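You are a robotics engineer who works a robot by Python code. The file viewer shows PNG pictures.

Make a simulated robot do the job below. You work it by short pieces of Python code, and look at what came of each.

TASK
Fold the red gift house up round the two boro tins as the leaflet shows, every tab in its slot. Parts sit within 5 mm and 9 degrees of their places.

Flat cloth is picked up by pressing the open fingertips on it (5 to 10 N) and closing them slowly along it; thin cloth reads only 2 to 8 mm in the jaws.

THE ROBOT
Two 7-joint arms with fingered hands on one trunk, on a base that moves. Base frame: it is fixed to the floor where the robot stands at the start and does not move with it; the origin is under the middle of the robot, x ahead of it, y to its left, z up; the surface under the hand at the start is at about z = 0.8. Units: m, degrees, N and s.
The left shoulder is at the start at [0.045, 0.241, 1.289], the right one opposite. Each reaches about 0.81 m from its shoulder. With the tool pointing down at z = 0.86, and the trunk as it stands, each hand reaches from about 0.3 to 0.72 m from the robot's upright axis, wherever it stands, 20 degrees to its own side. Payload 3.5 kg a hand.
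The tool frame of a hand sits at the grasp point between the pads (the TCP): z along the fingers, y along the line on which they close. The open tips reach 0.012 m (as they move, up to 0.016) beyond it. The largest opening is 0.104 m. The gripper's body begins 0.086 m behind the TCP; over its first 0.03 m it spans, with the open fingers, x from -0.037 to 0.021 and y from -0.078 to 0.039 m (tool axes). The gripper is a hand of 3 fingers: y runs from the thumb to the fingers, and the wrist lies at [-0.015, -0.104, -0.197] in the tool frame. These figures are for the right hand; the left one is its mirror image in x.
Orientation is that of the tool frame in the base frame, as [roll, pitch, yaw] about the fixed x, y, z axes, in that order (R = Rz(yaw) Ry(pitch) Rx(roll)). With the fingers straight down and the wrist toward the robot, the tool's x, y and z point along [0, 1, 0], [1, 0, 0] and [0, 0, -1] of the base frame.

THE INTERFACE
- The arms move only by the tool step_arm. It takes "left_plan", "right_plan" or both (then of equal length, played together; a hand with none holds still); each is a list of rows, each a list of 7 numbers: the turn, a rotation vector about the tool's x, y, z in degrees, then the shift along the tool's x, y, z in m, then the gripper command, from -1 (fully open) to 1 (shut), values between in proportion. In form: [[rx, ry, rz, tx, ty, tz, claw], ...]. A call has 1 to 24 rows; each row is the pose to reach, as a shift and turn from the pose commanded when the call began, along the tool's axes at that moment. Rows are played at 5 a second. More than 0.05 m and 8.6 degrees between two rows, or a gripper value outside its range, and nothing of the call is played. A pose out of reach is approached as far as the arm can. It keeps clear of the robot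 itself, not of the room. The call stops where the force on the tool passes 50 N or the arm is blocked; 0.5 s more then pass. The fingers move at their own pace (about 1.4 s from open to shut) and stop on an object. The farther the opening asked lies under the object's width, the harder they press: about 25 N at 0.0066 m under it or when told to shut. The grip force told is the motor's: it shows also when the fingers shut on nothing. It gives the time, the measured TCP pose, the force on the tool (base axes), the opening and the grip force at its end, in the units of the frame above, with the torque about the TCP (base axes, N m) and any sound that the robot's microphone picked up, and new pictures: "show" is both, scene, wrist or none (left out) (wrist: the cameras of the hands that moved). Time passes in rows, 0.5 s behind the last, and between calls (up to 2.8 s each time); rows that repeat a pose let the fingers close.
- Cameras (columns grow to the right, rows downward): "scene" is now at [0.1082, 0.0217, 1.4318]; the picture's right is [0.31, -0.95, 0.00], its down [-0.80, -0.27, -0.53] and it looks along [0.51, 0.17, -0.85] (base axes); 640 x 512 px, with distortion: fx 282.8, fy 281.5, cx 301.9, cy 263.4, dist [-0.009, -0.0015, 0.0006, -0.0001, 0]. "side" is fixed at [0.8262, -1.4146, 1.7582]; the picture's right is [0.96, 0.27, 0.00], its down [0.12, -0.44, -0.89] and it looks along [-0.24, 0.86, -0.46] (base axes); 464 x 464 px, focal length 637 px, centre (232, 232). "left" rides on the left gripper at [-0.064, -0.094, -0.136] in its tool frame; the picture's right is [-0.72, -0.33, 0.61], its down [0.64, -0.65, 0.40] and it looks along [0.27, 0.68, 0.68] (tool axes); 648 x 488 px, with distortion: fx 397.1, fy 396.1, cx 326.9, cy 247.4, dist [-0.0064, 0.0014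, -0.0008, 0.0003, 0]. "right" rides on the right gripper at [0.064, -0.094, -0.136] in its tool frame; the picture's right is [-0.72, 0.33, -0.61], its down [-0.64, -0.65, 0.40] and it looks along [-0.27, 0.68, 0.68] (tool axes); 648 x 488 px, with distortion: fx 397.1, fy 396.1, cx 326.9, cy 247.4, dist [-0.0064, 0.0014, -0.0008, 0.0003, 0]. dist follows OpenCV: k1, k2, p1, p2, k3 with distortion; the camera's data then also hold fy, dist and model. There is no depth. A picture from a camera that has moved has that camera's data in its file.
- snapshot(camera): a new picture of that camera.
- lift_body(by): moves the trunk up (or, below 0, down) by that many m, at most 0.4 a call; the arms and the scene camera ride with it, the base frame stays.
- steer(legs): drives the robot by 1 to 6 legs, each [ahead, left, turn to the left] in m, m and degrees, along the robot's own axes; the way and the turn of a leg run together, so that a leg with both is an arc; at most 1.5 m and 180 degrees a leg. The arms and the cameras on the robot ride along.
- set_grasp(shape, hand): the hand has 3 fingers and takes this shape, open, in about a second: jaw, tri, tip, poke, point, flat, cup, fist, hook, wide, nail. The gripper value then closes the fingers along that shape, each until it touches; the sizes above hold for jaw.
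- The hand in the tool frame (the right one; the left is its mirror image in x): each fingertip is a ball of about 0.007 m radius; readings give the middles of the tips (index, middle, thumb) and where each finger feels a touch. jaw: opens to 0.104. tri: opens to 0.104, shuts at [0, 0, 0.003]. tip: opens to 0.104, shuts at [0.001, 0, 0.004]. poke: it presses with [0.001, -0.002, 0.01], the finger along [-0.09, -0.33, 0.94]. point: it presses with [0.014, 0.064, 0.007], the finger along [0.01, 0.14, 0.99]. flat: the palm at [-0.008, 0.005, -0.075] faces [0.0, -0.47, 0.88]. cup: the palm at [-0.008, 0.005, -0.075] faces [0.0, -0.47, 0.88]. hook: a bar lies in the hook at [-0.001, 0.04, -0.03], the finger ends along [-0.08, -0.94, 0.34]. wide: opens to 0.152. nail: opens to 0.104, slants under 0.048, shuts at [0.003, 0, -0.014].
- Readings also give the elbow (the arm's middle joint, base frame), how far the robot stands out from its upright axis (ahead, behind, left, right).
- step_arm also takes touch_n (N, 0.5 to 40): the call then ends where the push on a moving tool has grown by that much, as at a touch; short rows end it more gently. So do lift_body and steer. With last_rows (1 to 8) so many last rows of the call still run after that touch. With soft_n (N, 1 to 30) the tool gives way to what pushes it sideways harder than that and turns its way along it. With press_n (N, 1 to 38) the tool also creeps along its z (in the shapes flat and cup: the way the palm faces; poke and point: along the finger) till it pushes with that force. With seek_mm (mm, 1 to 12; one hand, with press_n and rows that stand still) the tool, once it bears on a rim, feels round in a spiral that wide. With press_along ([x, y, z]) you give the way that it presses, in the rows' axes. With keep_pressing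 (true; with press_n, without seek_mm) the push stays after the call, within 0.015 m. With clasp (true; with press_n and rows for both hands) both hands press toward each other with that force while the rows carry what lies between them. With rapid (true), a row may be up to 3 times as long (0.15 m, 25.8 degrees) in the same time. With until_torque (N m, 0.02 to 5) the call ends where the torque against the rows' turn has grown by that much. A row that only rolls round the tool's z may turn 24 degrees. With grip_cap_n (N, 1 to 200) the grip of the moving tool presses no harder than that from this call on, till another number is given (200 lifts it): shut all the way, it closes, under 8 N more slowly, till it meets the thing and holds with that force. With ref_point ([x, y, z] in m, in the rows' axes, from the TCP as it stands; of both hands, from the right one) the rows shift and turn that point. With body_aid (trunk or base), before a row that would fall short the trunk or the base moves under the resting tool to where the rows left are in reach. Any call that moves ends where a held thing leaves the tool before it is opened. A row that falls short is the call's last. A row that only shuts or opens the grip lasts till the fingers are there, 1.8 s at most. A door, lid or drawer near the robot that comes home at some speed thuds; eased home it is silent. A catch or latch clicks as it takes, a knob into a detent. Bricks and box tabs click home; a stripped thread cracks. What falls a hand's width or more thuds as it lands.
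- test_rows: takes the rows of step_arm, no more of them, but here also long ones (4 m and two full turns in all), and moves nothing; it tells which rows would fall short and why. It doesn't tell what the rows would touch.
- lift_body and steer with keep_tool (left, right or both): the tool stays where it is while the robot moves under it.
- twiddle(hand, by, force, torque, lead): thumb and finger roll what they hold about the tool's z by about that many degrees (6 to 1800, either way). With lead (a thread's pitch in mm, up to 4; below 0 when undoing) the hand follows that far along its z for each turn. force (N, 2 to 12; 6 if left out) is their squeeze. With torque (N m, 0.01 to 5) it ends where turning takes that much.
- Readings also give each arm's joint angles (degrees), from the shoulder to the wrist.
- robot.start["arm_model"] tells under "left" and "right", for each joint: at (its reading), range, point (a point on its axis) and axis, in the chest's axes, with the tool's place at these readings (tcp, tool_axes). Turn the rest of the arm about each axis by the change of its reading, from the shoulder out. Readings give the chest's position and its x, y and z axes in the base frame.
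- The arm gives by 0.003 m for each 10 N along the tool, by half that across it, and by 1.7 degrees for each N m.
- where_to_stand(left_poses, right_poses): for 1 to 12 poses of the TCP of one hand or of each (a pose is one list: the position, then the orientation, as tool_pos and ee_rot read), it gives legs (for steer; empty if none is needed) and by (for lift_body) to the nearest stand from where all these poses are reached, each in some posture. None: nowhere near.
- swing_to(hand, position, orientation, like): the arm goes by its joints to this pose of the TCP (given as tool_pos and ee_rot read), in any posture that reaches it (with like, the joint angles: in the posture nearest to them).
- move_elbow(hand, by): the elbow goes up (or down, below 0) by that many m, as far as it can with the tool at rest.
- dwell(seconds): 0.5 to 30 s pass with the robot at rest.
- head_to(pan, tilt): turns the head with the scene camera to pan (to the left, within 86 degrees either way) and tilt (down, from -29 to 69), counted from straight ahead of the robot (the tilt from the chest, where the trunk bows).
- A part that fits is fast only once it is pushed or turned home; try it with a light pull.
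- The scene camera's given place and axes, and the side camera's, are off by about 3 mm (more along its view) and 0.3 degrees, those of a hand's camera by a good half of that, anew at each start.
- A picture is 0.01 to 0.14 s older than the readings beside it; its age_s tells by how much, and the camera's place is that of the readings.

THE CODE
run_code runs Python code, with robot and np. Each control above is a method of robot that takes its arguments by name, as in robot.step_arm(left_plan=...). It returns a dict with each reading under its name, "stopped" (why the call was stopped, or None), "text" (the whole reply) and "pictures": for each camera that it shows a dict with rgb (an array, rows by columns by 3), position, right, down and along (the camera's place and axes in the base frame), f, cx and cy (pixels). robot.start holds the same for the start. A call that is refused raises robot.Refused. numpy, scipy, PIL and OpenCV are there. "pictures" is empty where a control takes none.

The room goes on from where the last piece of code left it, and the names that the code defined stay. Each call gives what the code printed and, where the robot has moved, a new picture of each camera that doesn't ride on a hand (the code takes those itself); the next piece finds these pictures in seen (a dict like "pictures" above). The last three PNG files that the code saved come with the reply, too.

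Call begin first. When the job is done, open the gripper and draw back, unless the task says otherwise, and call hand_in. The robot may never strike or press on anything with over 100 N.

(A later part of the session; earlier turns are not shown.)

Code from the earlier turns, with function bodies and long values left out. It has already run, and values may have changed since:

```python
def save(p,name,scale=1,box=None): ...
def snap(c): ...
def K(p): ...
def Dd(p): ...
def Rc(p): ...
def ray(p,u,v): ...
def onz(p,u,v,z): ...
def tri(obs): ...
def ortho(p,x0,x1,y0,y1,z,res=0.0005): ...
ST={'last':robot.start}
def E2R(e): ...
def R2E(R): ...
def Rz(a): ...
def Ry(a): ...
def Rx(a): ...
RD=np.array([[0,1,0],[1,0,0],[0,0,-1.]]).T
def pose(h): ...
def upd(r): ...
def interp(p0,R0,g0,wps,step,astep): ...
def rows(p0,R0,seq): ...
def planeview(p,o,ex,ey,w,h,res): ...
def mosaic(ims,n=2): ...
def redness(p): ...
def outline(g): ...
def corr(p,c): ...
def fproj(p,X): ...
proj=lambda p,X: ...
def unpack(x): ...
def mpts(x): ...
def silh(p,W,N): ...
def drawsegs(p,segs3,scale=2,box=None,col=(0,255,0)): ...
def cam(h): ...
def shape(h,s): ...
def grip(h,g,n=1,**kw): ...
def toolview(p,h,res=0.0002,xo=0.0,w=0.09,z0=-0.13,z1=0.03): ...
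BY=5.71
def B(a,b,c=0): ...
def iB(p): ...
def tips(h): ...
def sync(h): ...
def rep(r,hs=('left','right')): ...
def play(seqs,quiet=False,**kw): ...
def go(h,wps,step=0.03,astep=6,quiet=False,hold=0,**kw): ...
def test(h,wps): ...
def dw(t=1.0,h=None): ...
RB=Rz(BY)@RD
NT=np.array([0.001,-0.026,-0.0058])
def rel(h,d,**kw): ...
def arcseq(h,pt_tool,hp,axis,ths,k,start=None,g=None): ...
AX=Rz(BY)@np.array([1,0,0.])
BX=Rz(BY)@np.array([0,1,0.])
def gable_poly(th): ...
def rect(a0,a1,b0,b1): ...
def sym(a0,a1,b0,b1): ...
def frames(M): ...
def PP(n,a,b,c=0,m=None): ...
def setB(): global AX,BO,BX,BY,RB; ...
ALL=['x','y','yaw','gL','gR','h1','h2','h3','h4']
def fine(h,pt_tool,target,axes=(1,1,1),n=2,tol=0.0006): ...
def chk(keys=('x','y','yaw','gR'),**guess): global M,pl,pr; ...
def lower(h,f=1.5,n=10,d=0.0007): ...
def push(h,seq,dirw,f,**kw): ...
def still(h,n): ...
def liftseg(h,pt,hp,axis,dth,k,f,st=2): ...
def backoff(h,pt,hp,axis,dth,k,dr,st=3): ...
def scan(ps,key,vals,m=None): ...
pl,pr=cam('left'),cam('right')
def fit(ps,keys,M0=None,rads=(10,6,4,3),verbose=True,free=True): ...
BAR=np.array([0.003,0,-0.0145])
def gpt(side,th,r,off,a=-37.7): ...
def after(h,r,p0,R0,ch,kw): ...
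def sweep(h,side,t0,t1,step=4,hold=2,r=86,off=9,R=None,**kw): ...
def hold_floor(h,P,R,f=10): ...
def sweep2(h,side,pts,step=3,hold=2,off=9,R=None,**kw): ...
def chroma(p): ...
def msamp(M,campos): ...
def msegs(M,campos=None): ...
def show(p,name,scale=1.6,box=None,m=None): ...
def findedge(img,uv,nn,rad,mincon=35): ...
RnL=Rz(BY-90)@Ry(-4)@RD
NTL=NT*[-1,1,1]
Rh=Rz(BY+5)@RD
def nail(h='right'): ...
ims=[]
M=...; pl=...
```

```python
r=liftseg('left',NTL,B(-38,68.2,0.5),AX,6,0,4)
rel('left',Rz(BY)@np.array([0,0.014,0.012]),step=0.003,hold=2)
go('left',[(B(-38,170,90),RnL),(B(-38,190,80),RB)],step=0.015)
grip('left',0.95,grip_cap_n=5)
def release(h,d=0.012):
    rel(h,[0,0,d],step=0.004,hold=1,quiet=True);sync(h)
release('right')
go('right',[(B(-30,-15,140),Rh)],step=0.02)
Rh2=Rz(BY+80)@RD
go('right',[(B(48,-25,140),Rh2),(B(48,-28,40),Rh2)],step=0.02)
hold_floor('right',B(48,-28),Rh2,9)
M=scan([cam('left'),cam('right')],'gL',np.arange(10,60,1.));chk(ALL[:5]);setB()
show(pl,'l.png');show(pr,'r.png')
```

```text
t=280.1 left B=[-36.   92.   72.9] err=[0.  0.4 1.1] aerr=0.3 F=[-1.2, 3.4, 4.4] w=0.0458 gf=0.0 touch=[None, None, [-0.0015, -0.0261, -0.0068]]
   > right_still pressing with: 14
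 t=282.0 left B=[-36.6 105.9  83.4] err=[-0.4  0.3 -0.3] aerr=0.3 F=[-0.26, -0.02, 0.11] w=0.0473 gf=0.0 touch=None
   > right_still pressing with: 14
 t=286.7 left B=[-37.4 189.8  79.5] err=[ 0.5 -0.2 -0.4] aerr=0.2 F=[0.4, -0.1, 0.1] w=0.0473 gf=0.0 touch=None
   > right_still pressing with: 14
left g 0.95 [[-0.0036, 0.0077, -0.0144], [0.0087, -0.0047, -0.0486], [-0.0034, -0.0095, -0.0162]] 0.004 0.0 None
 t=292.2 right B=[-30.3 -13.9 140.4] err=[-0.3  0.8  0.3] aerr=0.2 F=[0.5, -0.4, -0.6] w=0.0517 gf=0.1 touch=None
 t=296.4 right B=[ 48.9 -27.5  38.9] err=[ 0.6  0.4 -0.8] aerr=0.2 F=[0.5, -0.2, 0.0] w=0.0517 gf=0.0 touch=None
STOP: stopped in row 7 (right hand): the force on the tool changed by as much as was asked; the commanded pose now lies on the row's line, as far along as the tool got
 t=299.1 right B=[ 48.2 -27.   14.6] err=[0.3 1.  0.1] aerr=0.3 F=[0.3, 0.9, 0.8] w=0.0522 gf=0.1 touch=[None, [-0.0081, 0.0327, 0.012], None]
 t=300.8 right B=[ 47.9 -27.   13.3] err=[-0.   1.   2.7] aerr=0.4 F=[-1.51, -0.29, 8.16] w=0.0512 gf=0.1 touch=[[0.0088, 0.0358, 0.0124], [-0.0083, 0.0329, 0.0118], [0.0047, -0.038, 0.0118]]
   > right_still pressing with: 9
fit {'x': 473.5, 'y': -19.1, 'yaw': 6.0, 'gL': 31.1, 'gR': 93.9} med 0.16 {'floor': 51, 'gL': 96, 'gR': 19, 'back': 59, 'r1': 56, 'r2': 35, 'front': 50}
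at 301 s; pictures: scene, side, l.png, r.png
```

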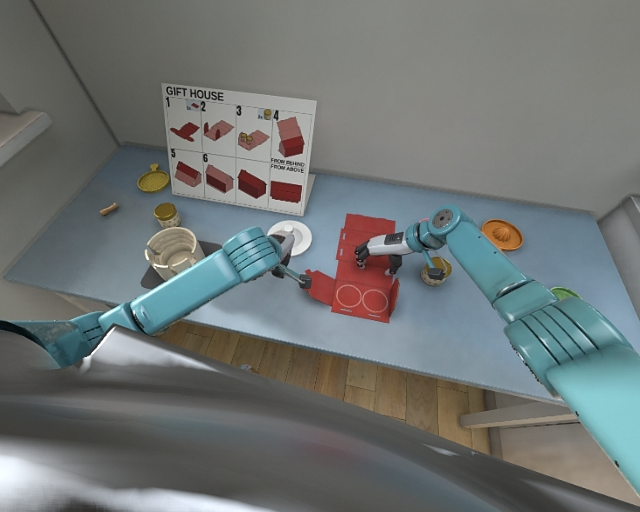

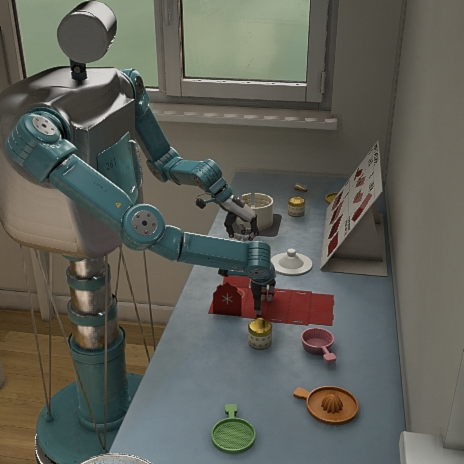

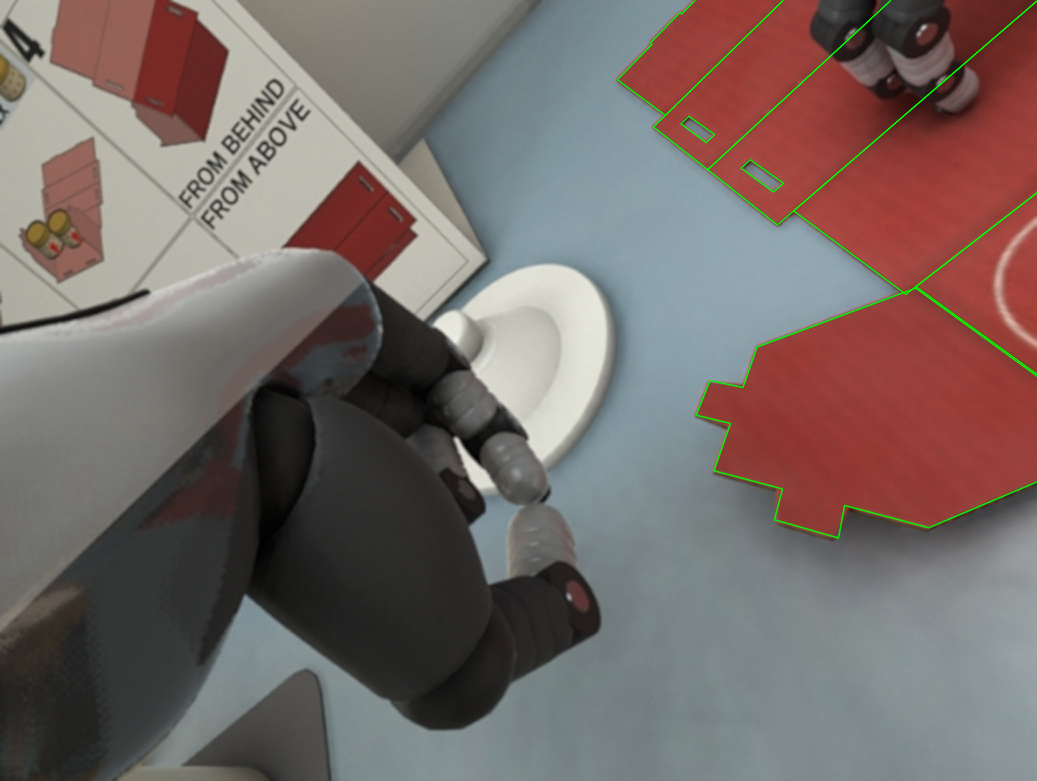

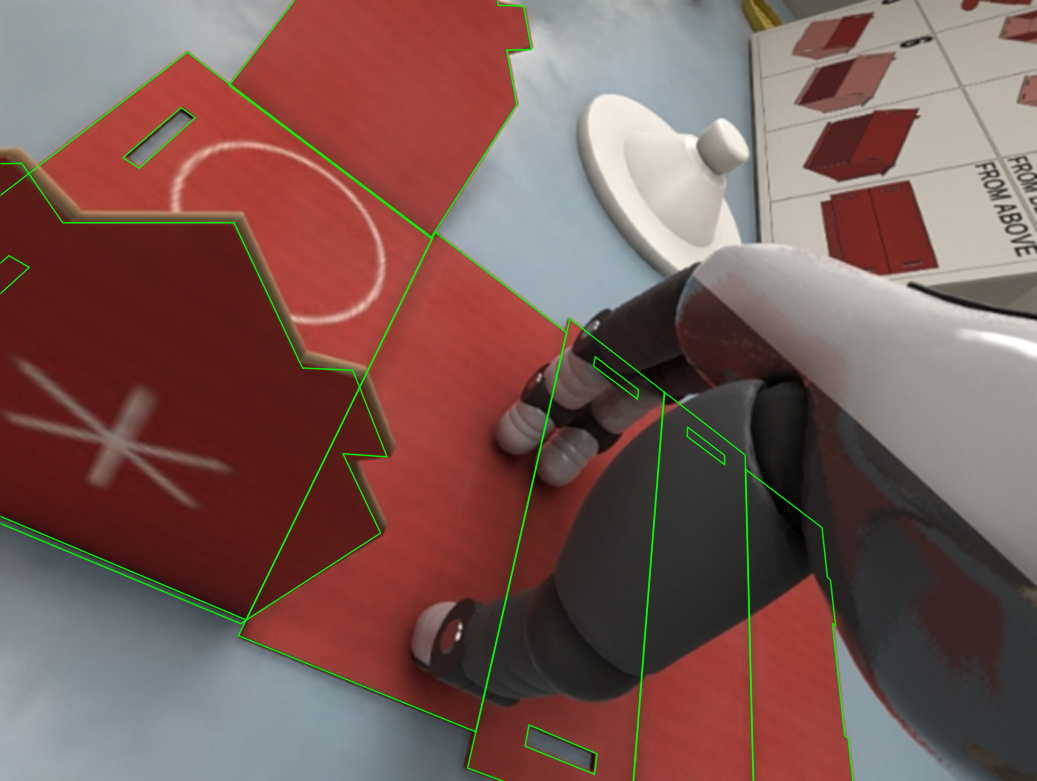

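```python
grip('left',0.8);BARL=BAR*[-1,1,1]
go('left',[(gpt(1,31,90,10)+BX*0.022-RB@BARL,RB)],step=0.012,hold=1)
go('left',[(gpt(1,31,90,10)-RB@BARL,RB)],step=0.005,hold=1)
r=sweep2('left',1,[(31,90),(60,86),(75,76),(100,74)],4);chk(ALL[:4],gL=100)
show(pl,'l.png');show(pr,'r.png')
```

```text
left g 0.8 [[-0.0032, 0.0127, -0.0132], [0.0092, -0.0044, -0.0472], [-0.0026, -0.0128, -0.0152]] 0.0096 0.1 None
 t=303.2 left B=[-36.3 175.7  24.1] err=[1.  0.2 0.3] aerr=0.4 F=[-0.7, 0.0, 0.2] w=0.0097 gf=0.2 touch=None
   > right_still pressing with: 9
 t=304.5 left B=[-37.1 153.9  21.8] err=[ 0.4  0.3 -1.4] aerr=0.3 F=[0.2, 0.6, 0.3] w=0.0097 gf=0.0 touch=None
   > right_still pressing with: 9
 t=308.8 left B=[-36.6  66.8  59.8] err=[ 0.9 -0.3 -0.4] aerr=0.1 F=[-0.07, 0.55, -0.5] w=0.0107 gf=0.1 touch=None
   > right_still pressing with: 9
fit {'x': 473.1, 'y': -20.2, 'yaw': 6.2, 'gL': 98.5} med 0.3 {'floor': 99, 'gL': 88, 'gR': 53, 'back': 60, 'r1': 73, 'r2': 58, 'front': 57}
at 309 s; pictures: scene, side, l.png, r.png
```

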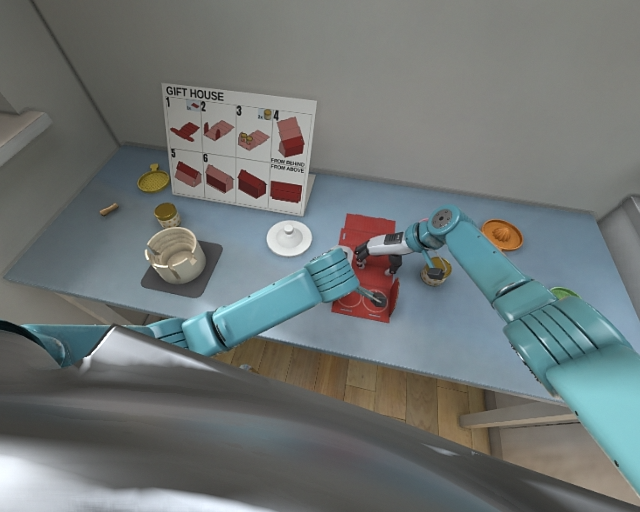

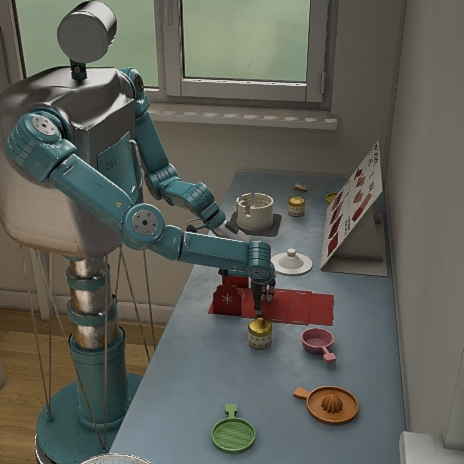

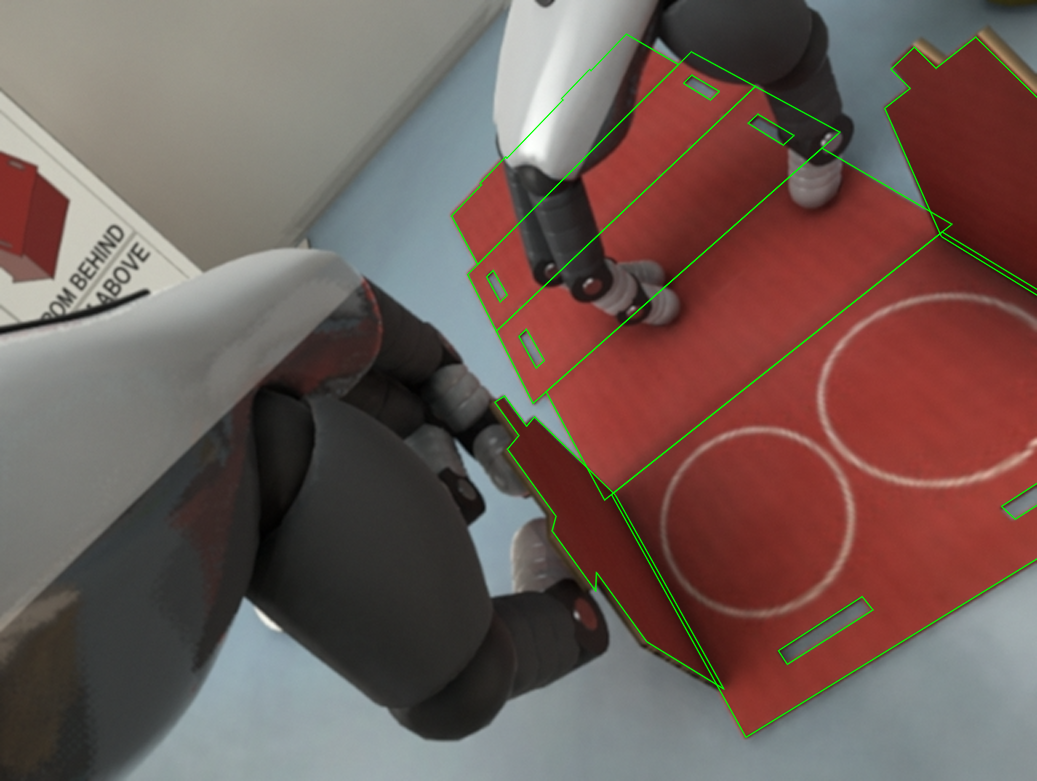

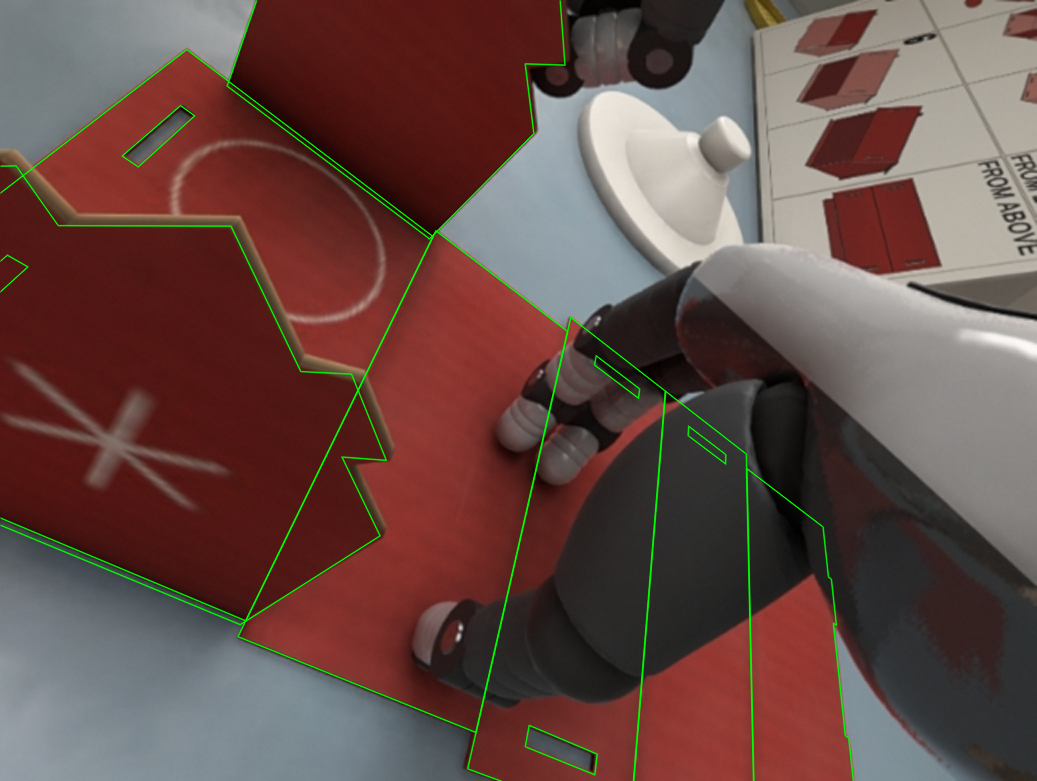

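```python
r=sweep2('left',1,[(100,74),(123,72)],3,hold=4);chk(ALL[:5],gL=122)
r=sweep2('left',1,[(123,72),(74,74)],4);M=scan([cam('left'),cam('right')],'gL',np.arange(70,110,1.));chk(ALL[:5])
fit([pl],ALL[:5]);print(ST['last']['left_joint angles'],ST['last']['left_elbow'])
```

```text
t=311.7 left B=[-36.6  39.4  50.8] err=[ 0.8 -0.1 -0.3] aerr=0.1 F=[-0.1, 0.48, 0.36] w=0.0107 gf=0.2 touch=[None, None, [-0.0084, -0.0077, -0.0078]]
   > right_still pressing with: 9
fit {'x': 472.1, 'y': -20.2, 'yaw': 6.2, 'gL': 121.7, 'gR': 93.8} med 0.29 {'floor': 126, 'gL': 98, 'gR': 62, 'back': 49, 'r1': 38, 'r2': 30, 'front': 40}
 t=315.0 left B=[-37.  100.5  55.8] err=[0.5 0.2 0.9] aerr=0.1 F=[-0.16, -0.1, 0.52] w=0.0107 gf=0.1 touch=None
   > right_still pressing with: 9
fit {'x': 472.7, 'y': -19.5, 'yaw': 6.1, 'gL': 84.1, 'gR': 93.8} med 0.26 {'floor': 86, 'gL': 91, 'gR': 31, 'back': 65, 'r1': 82, 'r2': 62, 'front': 54}
fit {'x': 472.7, 'y': -19.9, 'yaw': 6.0, 'gL': 84.1, 'gR': 93.8} med 0.28 {'floor': 34, 'gL': 61, 'gR': 10, 'back': 25, 'r1': 58, 'r2': 60, 'front': 36}
[17.0, 11.8, -45.1, 105.5, -11.6, -83.3, 52.3] [0.1313, 0.281, 1.0008]
at 315 s; pictures: scene, side
```

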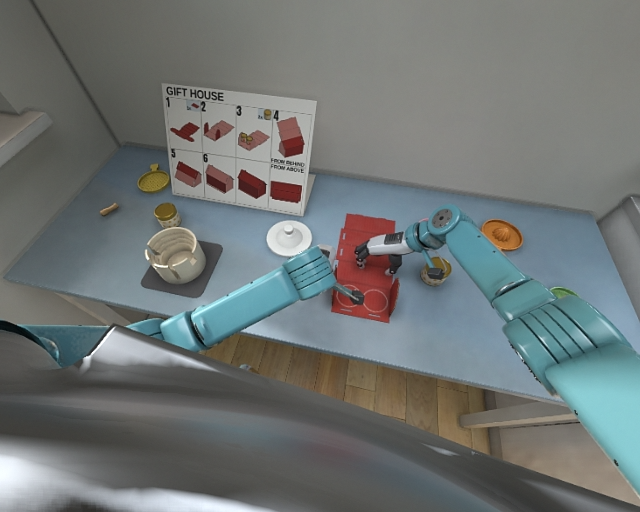

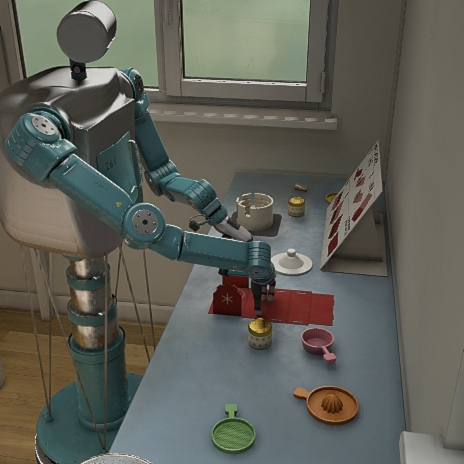

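```python
def overfold(h,side,t,hold=2,t0=74):
    key='gL' if side>0 else 'gR'
    r=sweep2(h,side,[(t0,74),(t-8,72)],4,hold=0,quiet=True);r=sweep2(h,side,[(t-8,72),(t,72)],2,hold=hold,quiet=True);chk(ALL[:5],**{key:t-1})
    r=sweep2(h,side,[(t,72),(t0,74)],4,quiet=True);chk(ALL[:5],**{key:88})
overfold('left',1,121.5)
```

```text
fit {'x': 472.9, 'y': -20.4, 'yaw': 6.2, 'gL': 120.0, 'gR': 93.8} med 0.27 {'floor': 124, 'gL': 91, 'gR': 61, 'back': 45, 'r1': 42, 'r2': 42, 'front': 41}
fit {'x': 472.1, 'y': -20.7, 'yaw': 6.2, 'gL': 88.3, 'gR': 93.8} med 0.27 {'floor': 88, 'gL': 95, 'gR': 33, 'back': 63, 'r1': 84, 'r2': 64, 'front': 54}
at 322 s; pictures: scene, side
```

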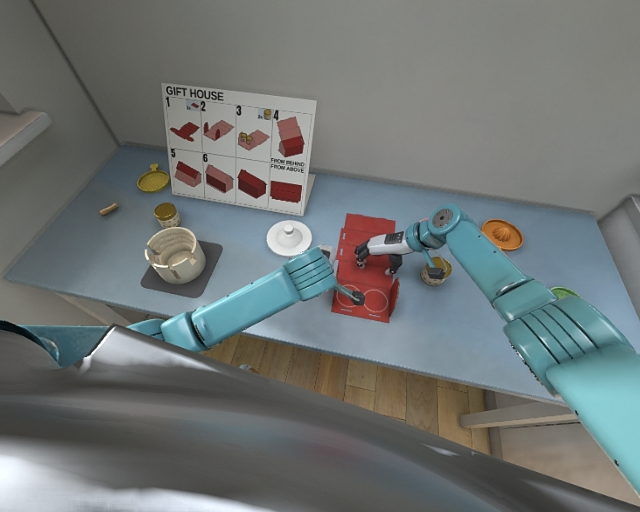

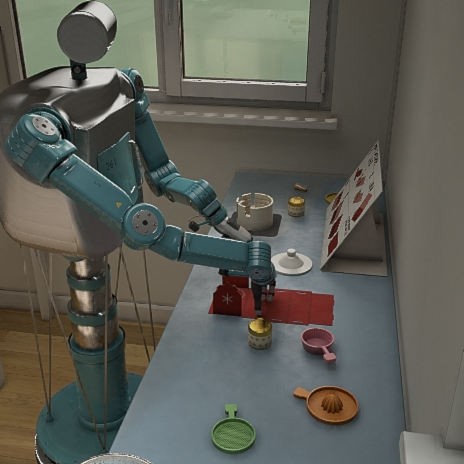

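```python
overfold('left',1,118.5)
show(pl,'l.png',3,(250,150,648,488))
```

```text
fit {'x': 472.8, 'y': -19.8, 'yaw': 6.1, 'gL': 116.3, 'gR': 93.6} med 0.31 {'floor': 135, 'gL': 97, 'gR': 61, 'back': 55, 'r1': 49, 'r2': 48, 'front': 41}
fit {'x': 472.4, 'y': -20.2, 'yaw': 6.1, 'gL': 88.8, 'gR': 93.7} med 0.28 {'floor': 88, 'gL': 92, 'gR': 33, 'back': 63, 'r1': 81, 'r2': 57, 'front': 55}
at 329 s; pictures: scene, side, l.png
```

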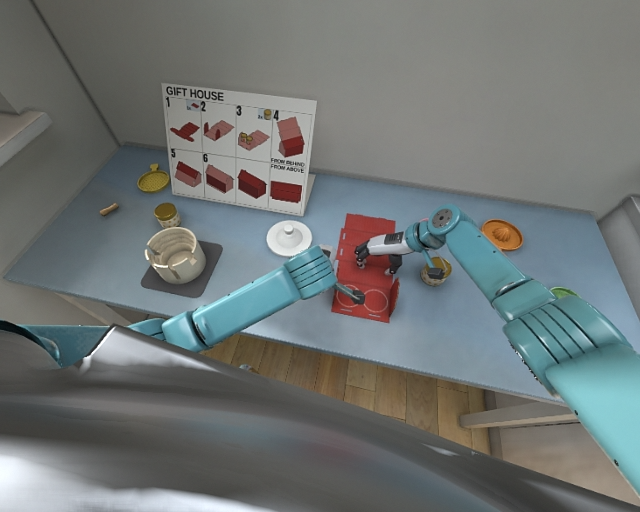

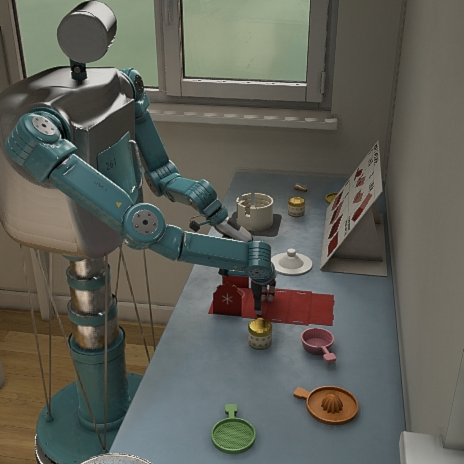

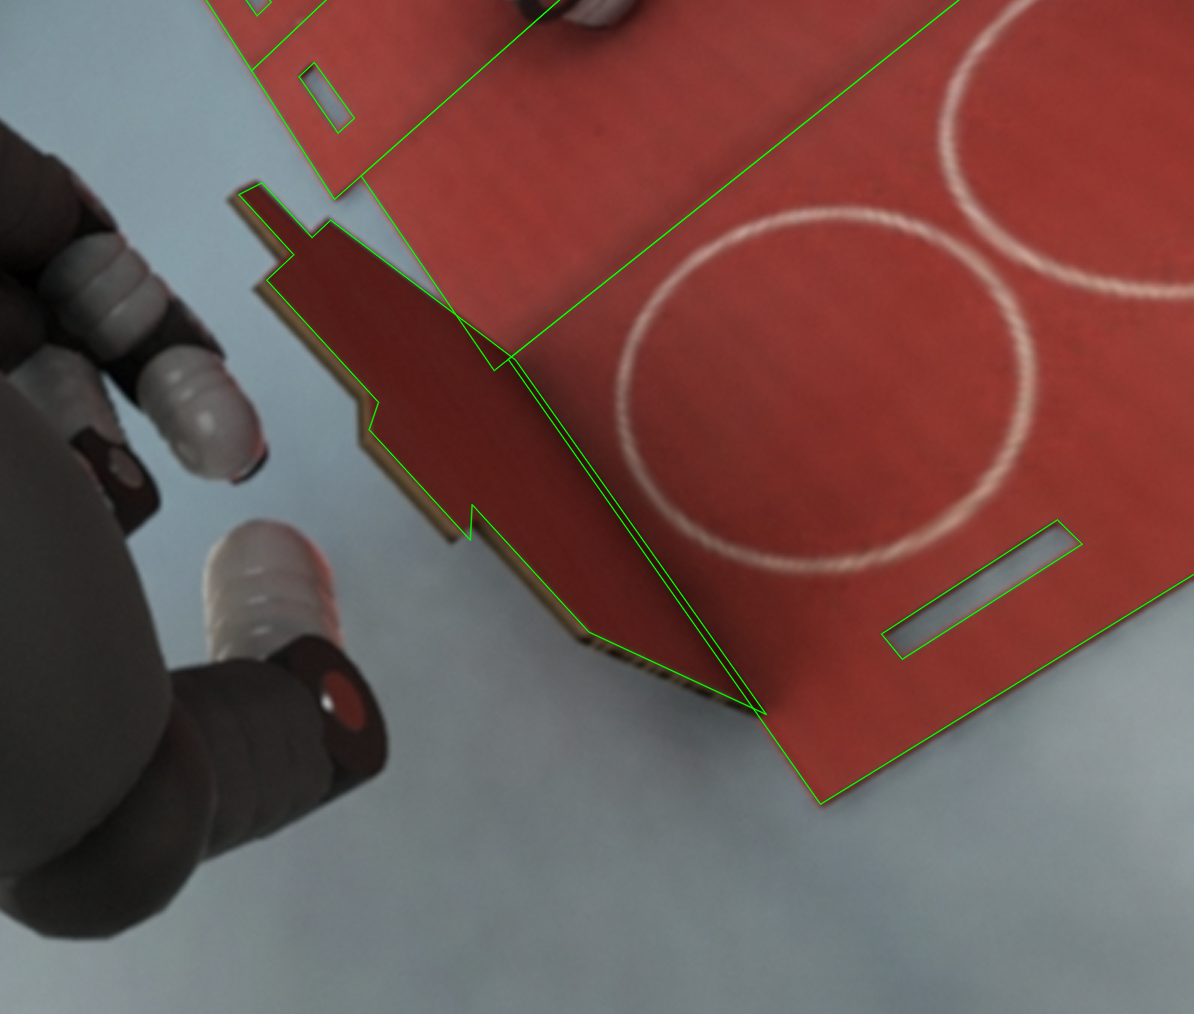

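```python
overfold('left',1,119.3)
```

```text
fit {'x': 472.8, 'y': -19.9, 'yaw': 6.2, 'gL': 118.0, 'gR': 93.6} med 0.3 {'floor': 126, 'gL': 90, 'gR': 62, 'back': 55, 'r1': 46, 'r2': 44, 'front': 42}
fit {'x': 473.1, 'y': -20.4, 'yaw': 6.2, 'gL': 89.6, 'gR': 93.9} med 0.27 {'floor': 86, 'gL': 94, 'gR': 27, 'back': 61, 'r1': 86, 'r2': 65, 'front': 55}
at 336 s; pictures: scene, side
```

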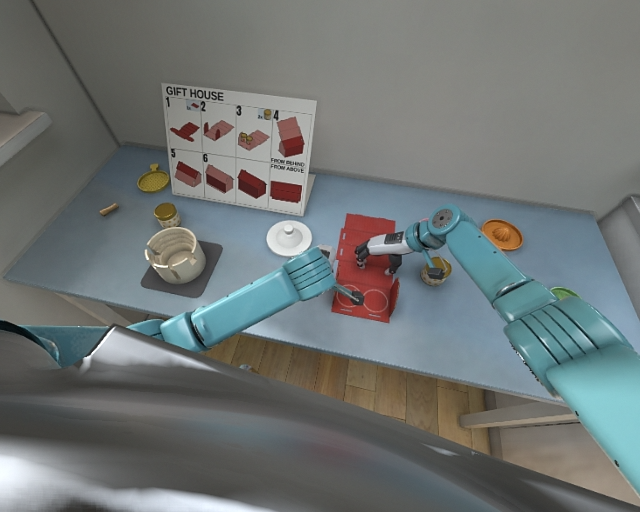

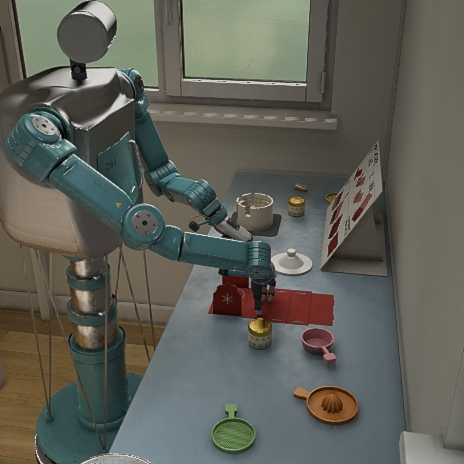

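```python
go('left',[(B(-38,125,90),RB),(B(-38,150,150),RB)],step=0.02)
shape('left','jaw');grip('left',0.0,grip_cap_n=200)
release('right')
go('right',[(B(48,-40,150),Rh2),(B(-20,-130,150),RB)],step=0.025)
shape('right','nail');grip('right',0.8)
RLh2=Rz(BY-80)@RD
go('left',[(B(48,60,150),RLh2),(B(48,28,60),RLh2)],step=0.025)
hold_floor('left',B(48,28),RLh2,8)
go('right',[(B(-38,-48,140),RB),(gpt(-1,93,90,-16)-RB@BAR,RB)],step=0.015,hold=1)
chk(ALL[:5]);setB();fit([pl],ALL[:5]);fit([pr],ALL[:5]);show(pl,'l.png');show(pr,'r.png')
```

```text
t=338.0 left B=[-38.3 149.8 149.8] err=[-0.2 -0.1 -0.1] aerr=0.2 F=[-0.3, 0.3, 0.1] w=0.0107 gf=0.1 touch=None
   > right_still pressing with: 9
left jaw [[-0.0035, 0.0576, 0.0031], [0.0102, 0.0545, 0.0042], [-0.0012, -0.0581, 0.0019]] 0.093
left g 0.0 [[-0.0063, 0.0329, 0.0043], [0.0112, 0.033, 0.0044], [0.0, -0.0333, 0.0031]] 0.0521 0.1 None
 t=345.9 right B=[ -19.3 -128.3  152.9] err=[0.6 1.3 2.2] aerr=0.4 F=[0.1, 0.0, 0.8] w=0.0521 gf=0.1 touch=None
right nail [[-0.0002, 0.0567, 0.0027], [-0.0093, -0.0039, -0.0438], [-0.0003, -0.0587, 0.0023]] 0.0934
right g 0.8 [[0.0029, 0.0123, -0.0124], [-0.0091, -0.0035, -0.0469], [0.0032, -0.0135, -0.0147]] 0.0101 0.0 None
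 t=353.5 left B=[47.9 28.7 60.8] err=[-0.1  0.5  0.6] aerr=0.3 F=[0.4, -0.5, -0.1] w=0.0524 gf=0.0 touch=None
STOP: stopped in row 7 (left hand): the force on the tool changed by as much as was asked; the commanded pose now lies on the row's line, as far along as the tool got
 t=356.4 left B=[48.6 27.6 13. ] err=[ 0.6 -0.4  0. ] aerr=0.4 F=[-0.7, -0.6, 1.3] w=0.0517 gf=0.0 touch=[None, [0.0082, 0.0322, 0.0123], None]
 t=358.0 left B=[49.3 25.6 12.3] err=[ 1.3 -2.4  2.4] aerr=0.2 F=[-0.26, 0.22, 7.36] w=0.0531 gf=0.0 touch=[None, [0.0099, 0.0337, 0.012], [-0.0044, -0.0376, 0.0128]]
   > left_still pressing with: 8
 t=360.8 right B=[-39.1 -48.6  74.8] err=[-1.   1.4 -0.1] aerr=0.3 F=[-0.3, -0.3, -0.3] w=0.0095 gf=0.2 touch=None
   > left_still pressing with: 8
fit {'x': 472.2, 'y': -20.7, 'yaw': 6.3, 'gL': 90.0, 'gR': 92.5} med 0.23 {'floor': 118, 'gL': 57, 'gR': 61, 'back': 62, 'r1': 67, 'r2': 39, 'front': 42}
fit {'x': 471.9, 'y': -20.7, 'yaw': 6.3, 'gL': 90.1, 'gR': 91.4} med 0.18 {'floor': 51, 'gL': 16, 'gR': 28, 'back': 36, 'r1': 28, 'r2': 2, 'front': 15}
fit {'x': 472.5, 'y': -20.9, 'yaw': 6.3, 'gL': 89.9, 'gR': 92.6} med 0.25 {'floor': 67, 'gL': 41, 'gR': 33, 'back': 26, 'r1': 38, 'r2': 37, 'front': 27}
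at 361 s; pictures: scene, side, l.png, r.png
```

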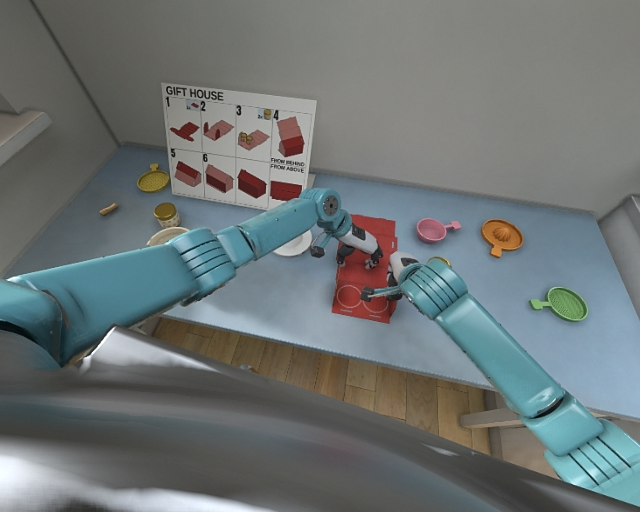

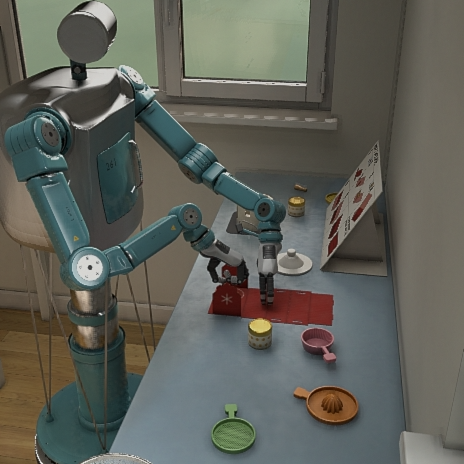

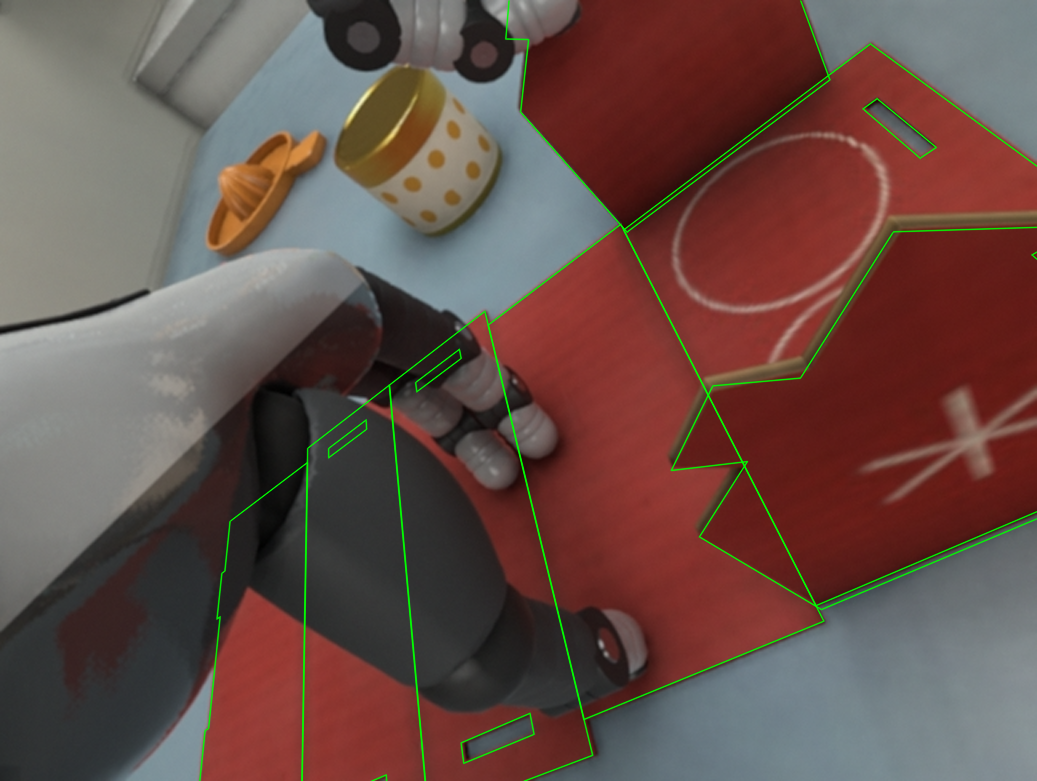

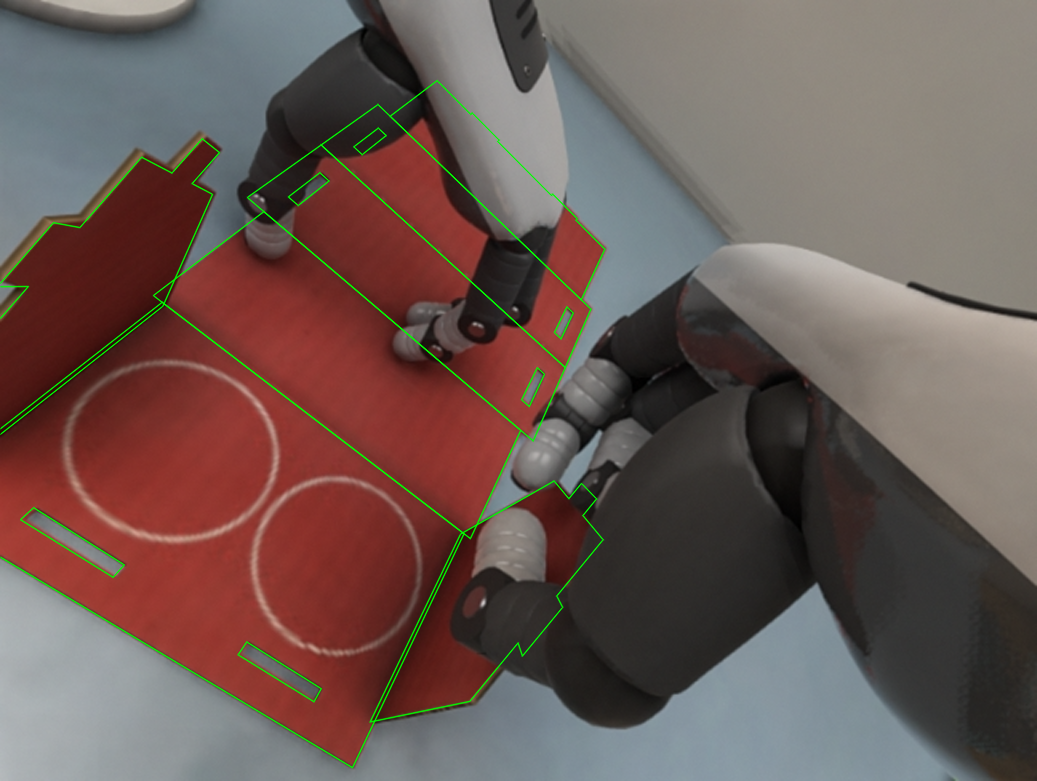

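```python
def outfold(t,hold=3):
    r=sweep2('right',-1,[(98,86),(t,84)],3,hold=hold,off=-9,quiet=True);chk(ALL[:5],gR=t)
    r=sweep2('right',-1,[(t,84),(102,86)],4,off=-9,quiet=True);chk(ALL[:5],gR=91.5)
outfold(66)
```

```text
fit {'x': 471.5, 'y': -20.2, 'yaw': 6.3, 'gL': 90.2, 'gR': 67.2} med 0.2 {'floor': 89, 'gL': 31, 'gR': 75, 'back': 62, 'r1': 90, 'r2': 69, 'front': 51}
fit {'x': 471.3, 'y': -19.9, 'yaw': 6.1, 'gL': 90.0, 'gR': 97.7} med 0.24 {'floor': 118, 'gL': 58, 'gR': 67, 'back': 55, 'r1': 59, 'r2': 40, 'front': 41}
at 367 s; pictures: scene, side
```

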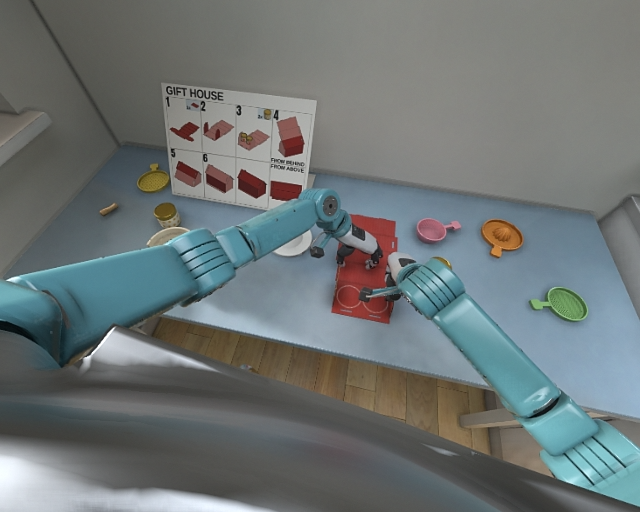

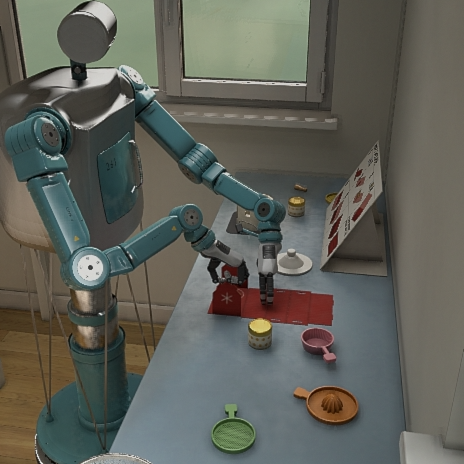

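```python
dw(1,'right');show(pl,'l.png');show(pr,'r.png')
```

```text
t=367.6 right B=[-34.7 -44.1  71. ] err=[3.  0.5 2.9] aerr=0.4 F=[4.35, 1.26, 5.38] w=0.0103 gf=0.0 touch=[None, [-0.0111, -0.0025, -0.0261], None]
   > left_still pressing with: 8
at 368 s; pictures: scene, side, l.png, r.png
```

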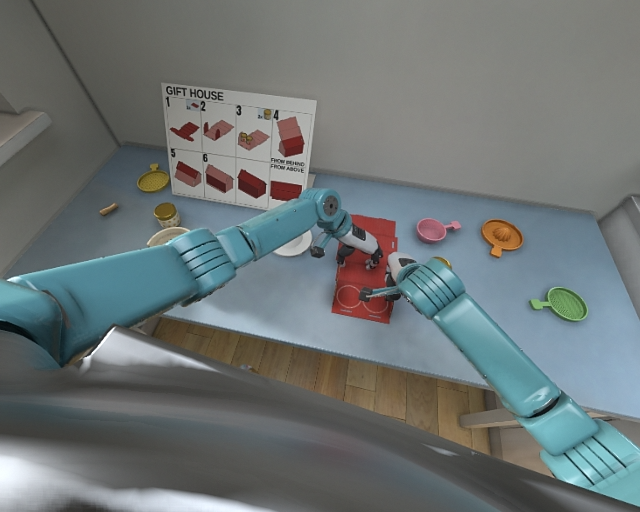

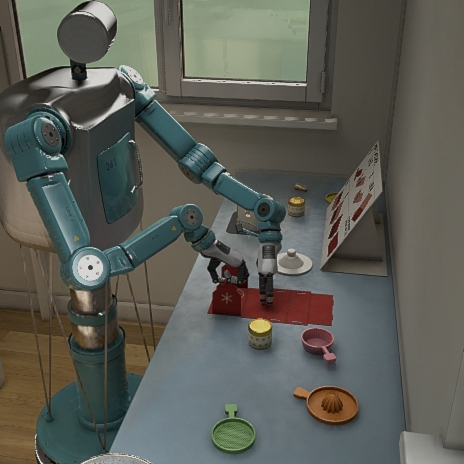

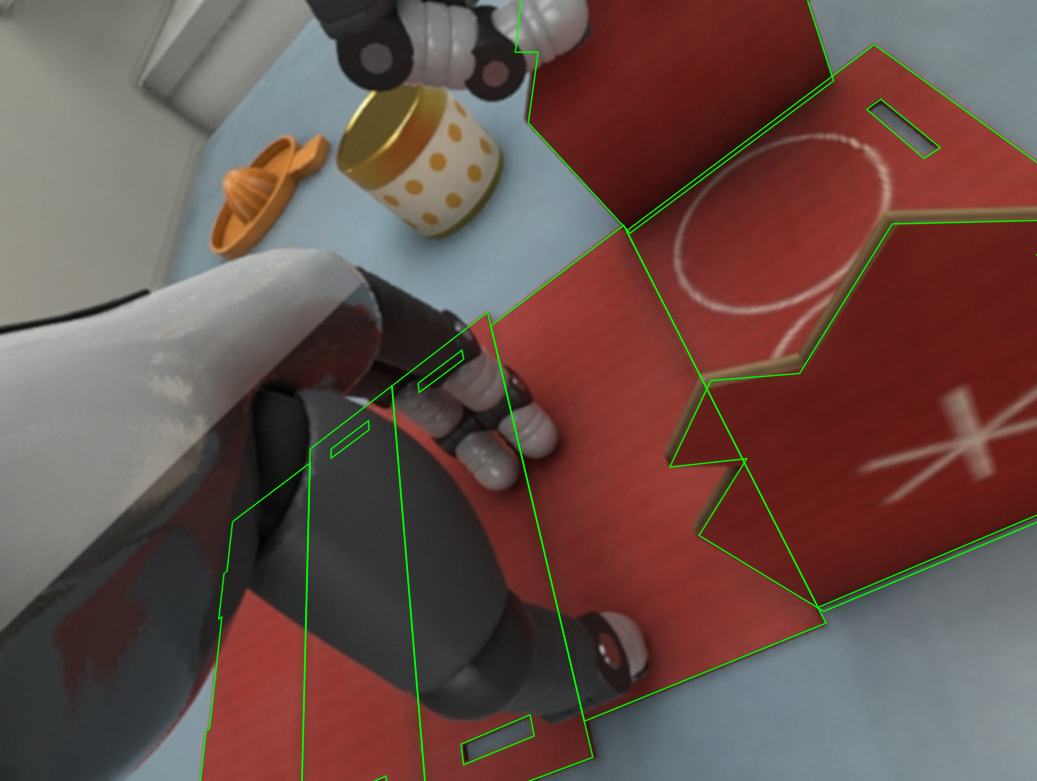

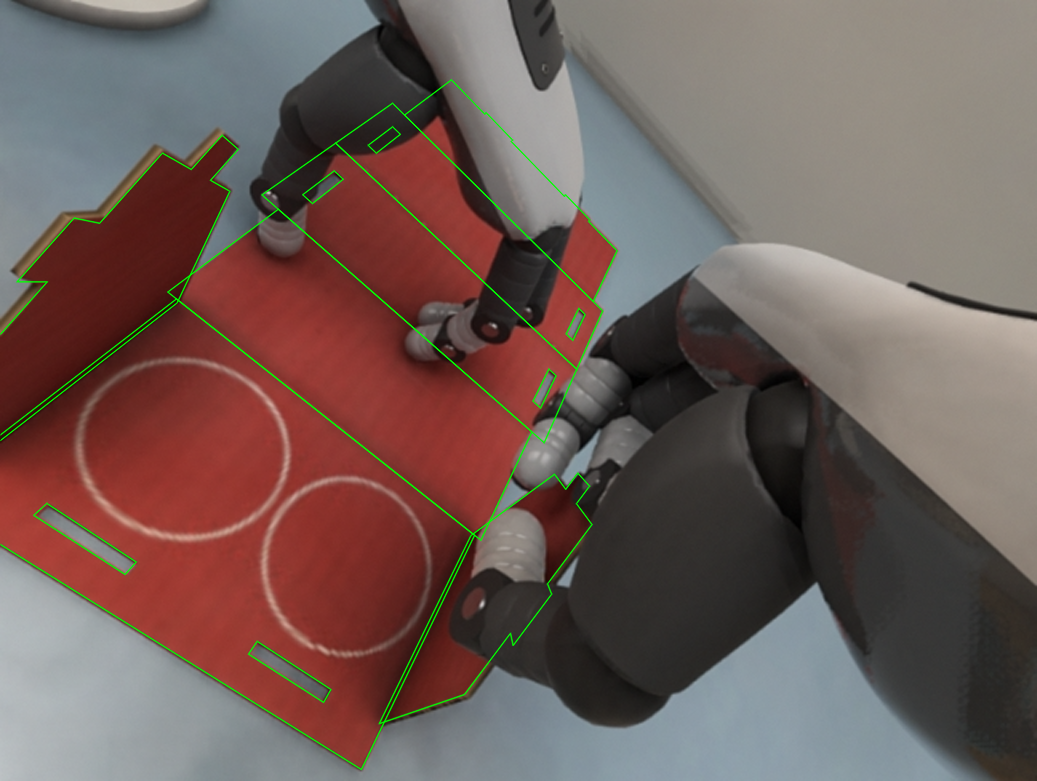

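```python
rel('right',[0,0,0.014],step=0.004,hold=2);chk(ALL[:5],gR=92.5)
```

```text
t=369.1 right B=[-37.9 -46.   83.6] err=[-0.2 -1.1  1.1] aerr=0.3 F=[0.08, 0.43, 0.15] w=0.0103 gf=0.1 touch=None
   > left_still pressing with: 8
fit {'x': 471.4, 'y': -20.2, 'yaw': 6.1, 'gL': 89.9, 'gR': 90.9} med 0.23 {'floor': 117, 'gL': 60, 'gR': 69, 'back': 62, 'r1': 67, 'r2': 38, 'front': 45}
at 369 s; pictures: scene, side
```

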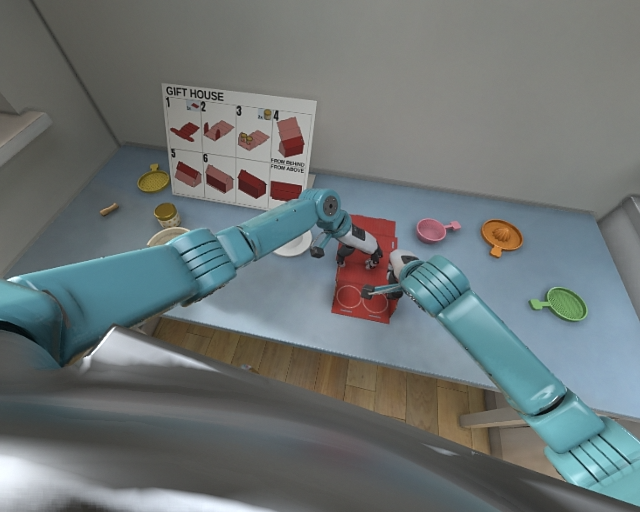

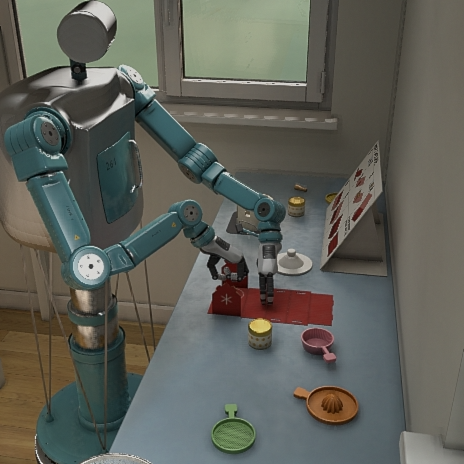

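```python
go('right',[(B(-38,-46,130),RB),(B(-38,-132,130),RB),(B(-50,-132,70),RB)],step=0.02,hold=1)
release('left')
go('left',[(B(48,40,150),RLh2),(B(-30,132,150),RB),(B(-50,132,70),RB)],step=0.025,hold=1)
chk(ALL[:5]);setB();fit([pl],ALL[:5]);fit([pr],ALL[:5])
def frontview(p,name,bc,a=-20,w=60,res=0.1,z0=-70,z1=120):
    q=dict(p,**p.get('fitcam',{}))
    return planeview(q,B(a,bc+w/2,z1),-BX,np.array([0,0,-1.]),w/1000,(z1-z0)/1000,res/1000)
save(mosaic([frontview(pl,'',68,res=0.16),frontview(pr,'',-68,res=0.16)]),'a.png')
print(iB(pl['position']),iB(pr['position']))
show(pl,'l.png');show(pr,'r.png')
```

```text
t=372.1 right B=[ -50.  -131.6   70.5] err=[0.  0.3 0.4] aerr=0.2 F=[0.5, 0.1, 0.1] w=0.0103 gf=0.0 touch=None
   > left_still pressing with: 8
 t=379.2 left B=[-49.9 131.8  72.2] err=[ 0.1 -0.2  1.6] aerr=0.2 F=[0.2, -0.6, -0.1] w=0.0524 gf=0.0 touch=None
fit {'x': 470.2, 'y': -21.1, 'yaw': 6.2, 'gL': 89.3, 'gR': 91.3} med 0.22 {'floor': 88, 'gL': 44, 'gR': 35, 'back': 39, 'r1': 104, 'r2': 67, 'front': 92}
fit {'x': 469.6, 'y': -21.1, 'yaw': 6.2, 'gL': 89.3, 'gR': 91.3} med 0.25 {'floor': 43, 'gL': 44, 'gR': 0, 'back': 9, 'r1': 52, 'r2': 34, 'front': 46}
fit {'x': 470.8, 'y': -21.1, 'yaw': 6.2, 'gL': 89.3, 'gR': 91.3} med 0.19 {'floor': 45, 'gL': 0, 'gR': 36, 'back': 30, 'r1': 53, 'r2': 34, 'front': 46}
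[-140.8554   68.2275  204.8944] [-140.5165  -68.253   204.9282]
at 379 s; pictures: scene, side, a.png, l.png, r.png
```

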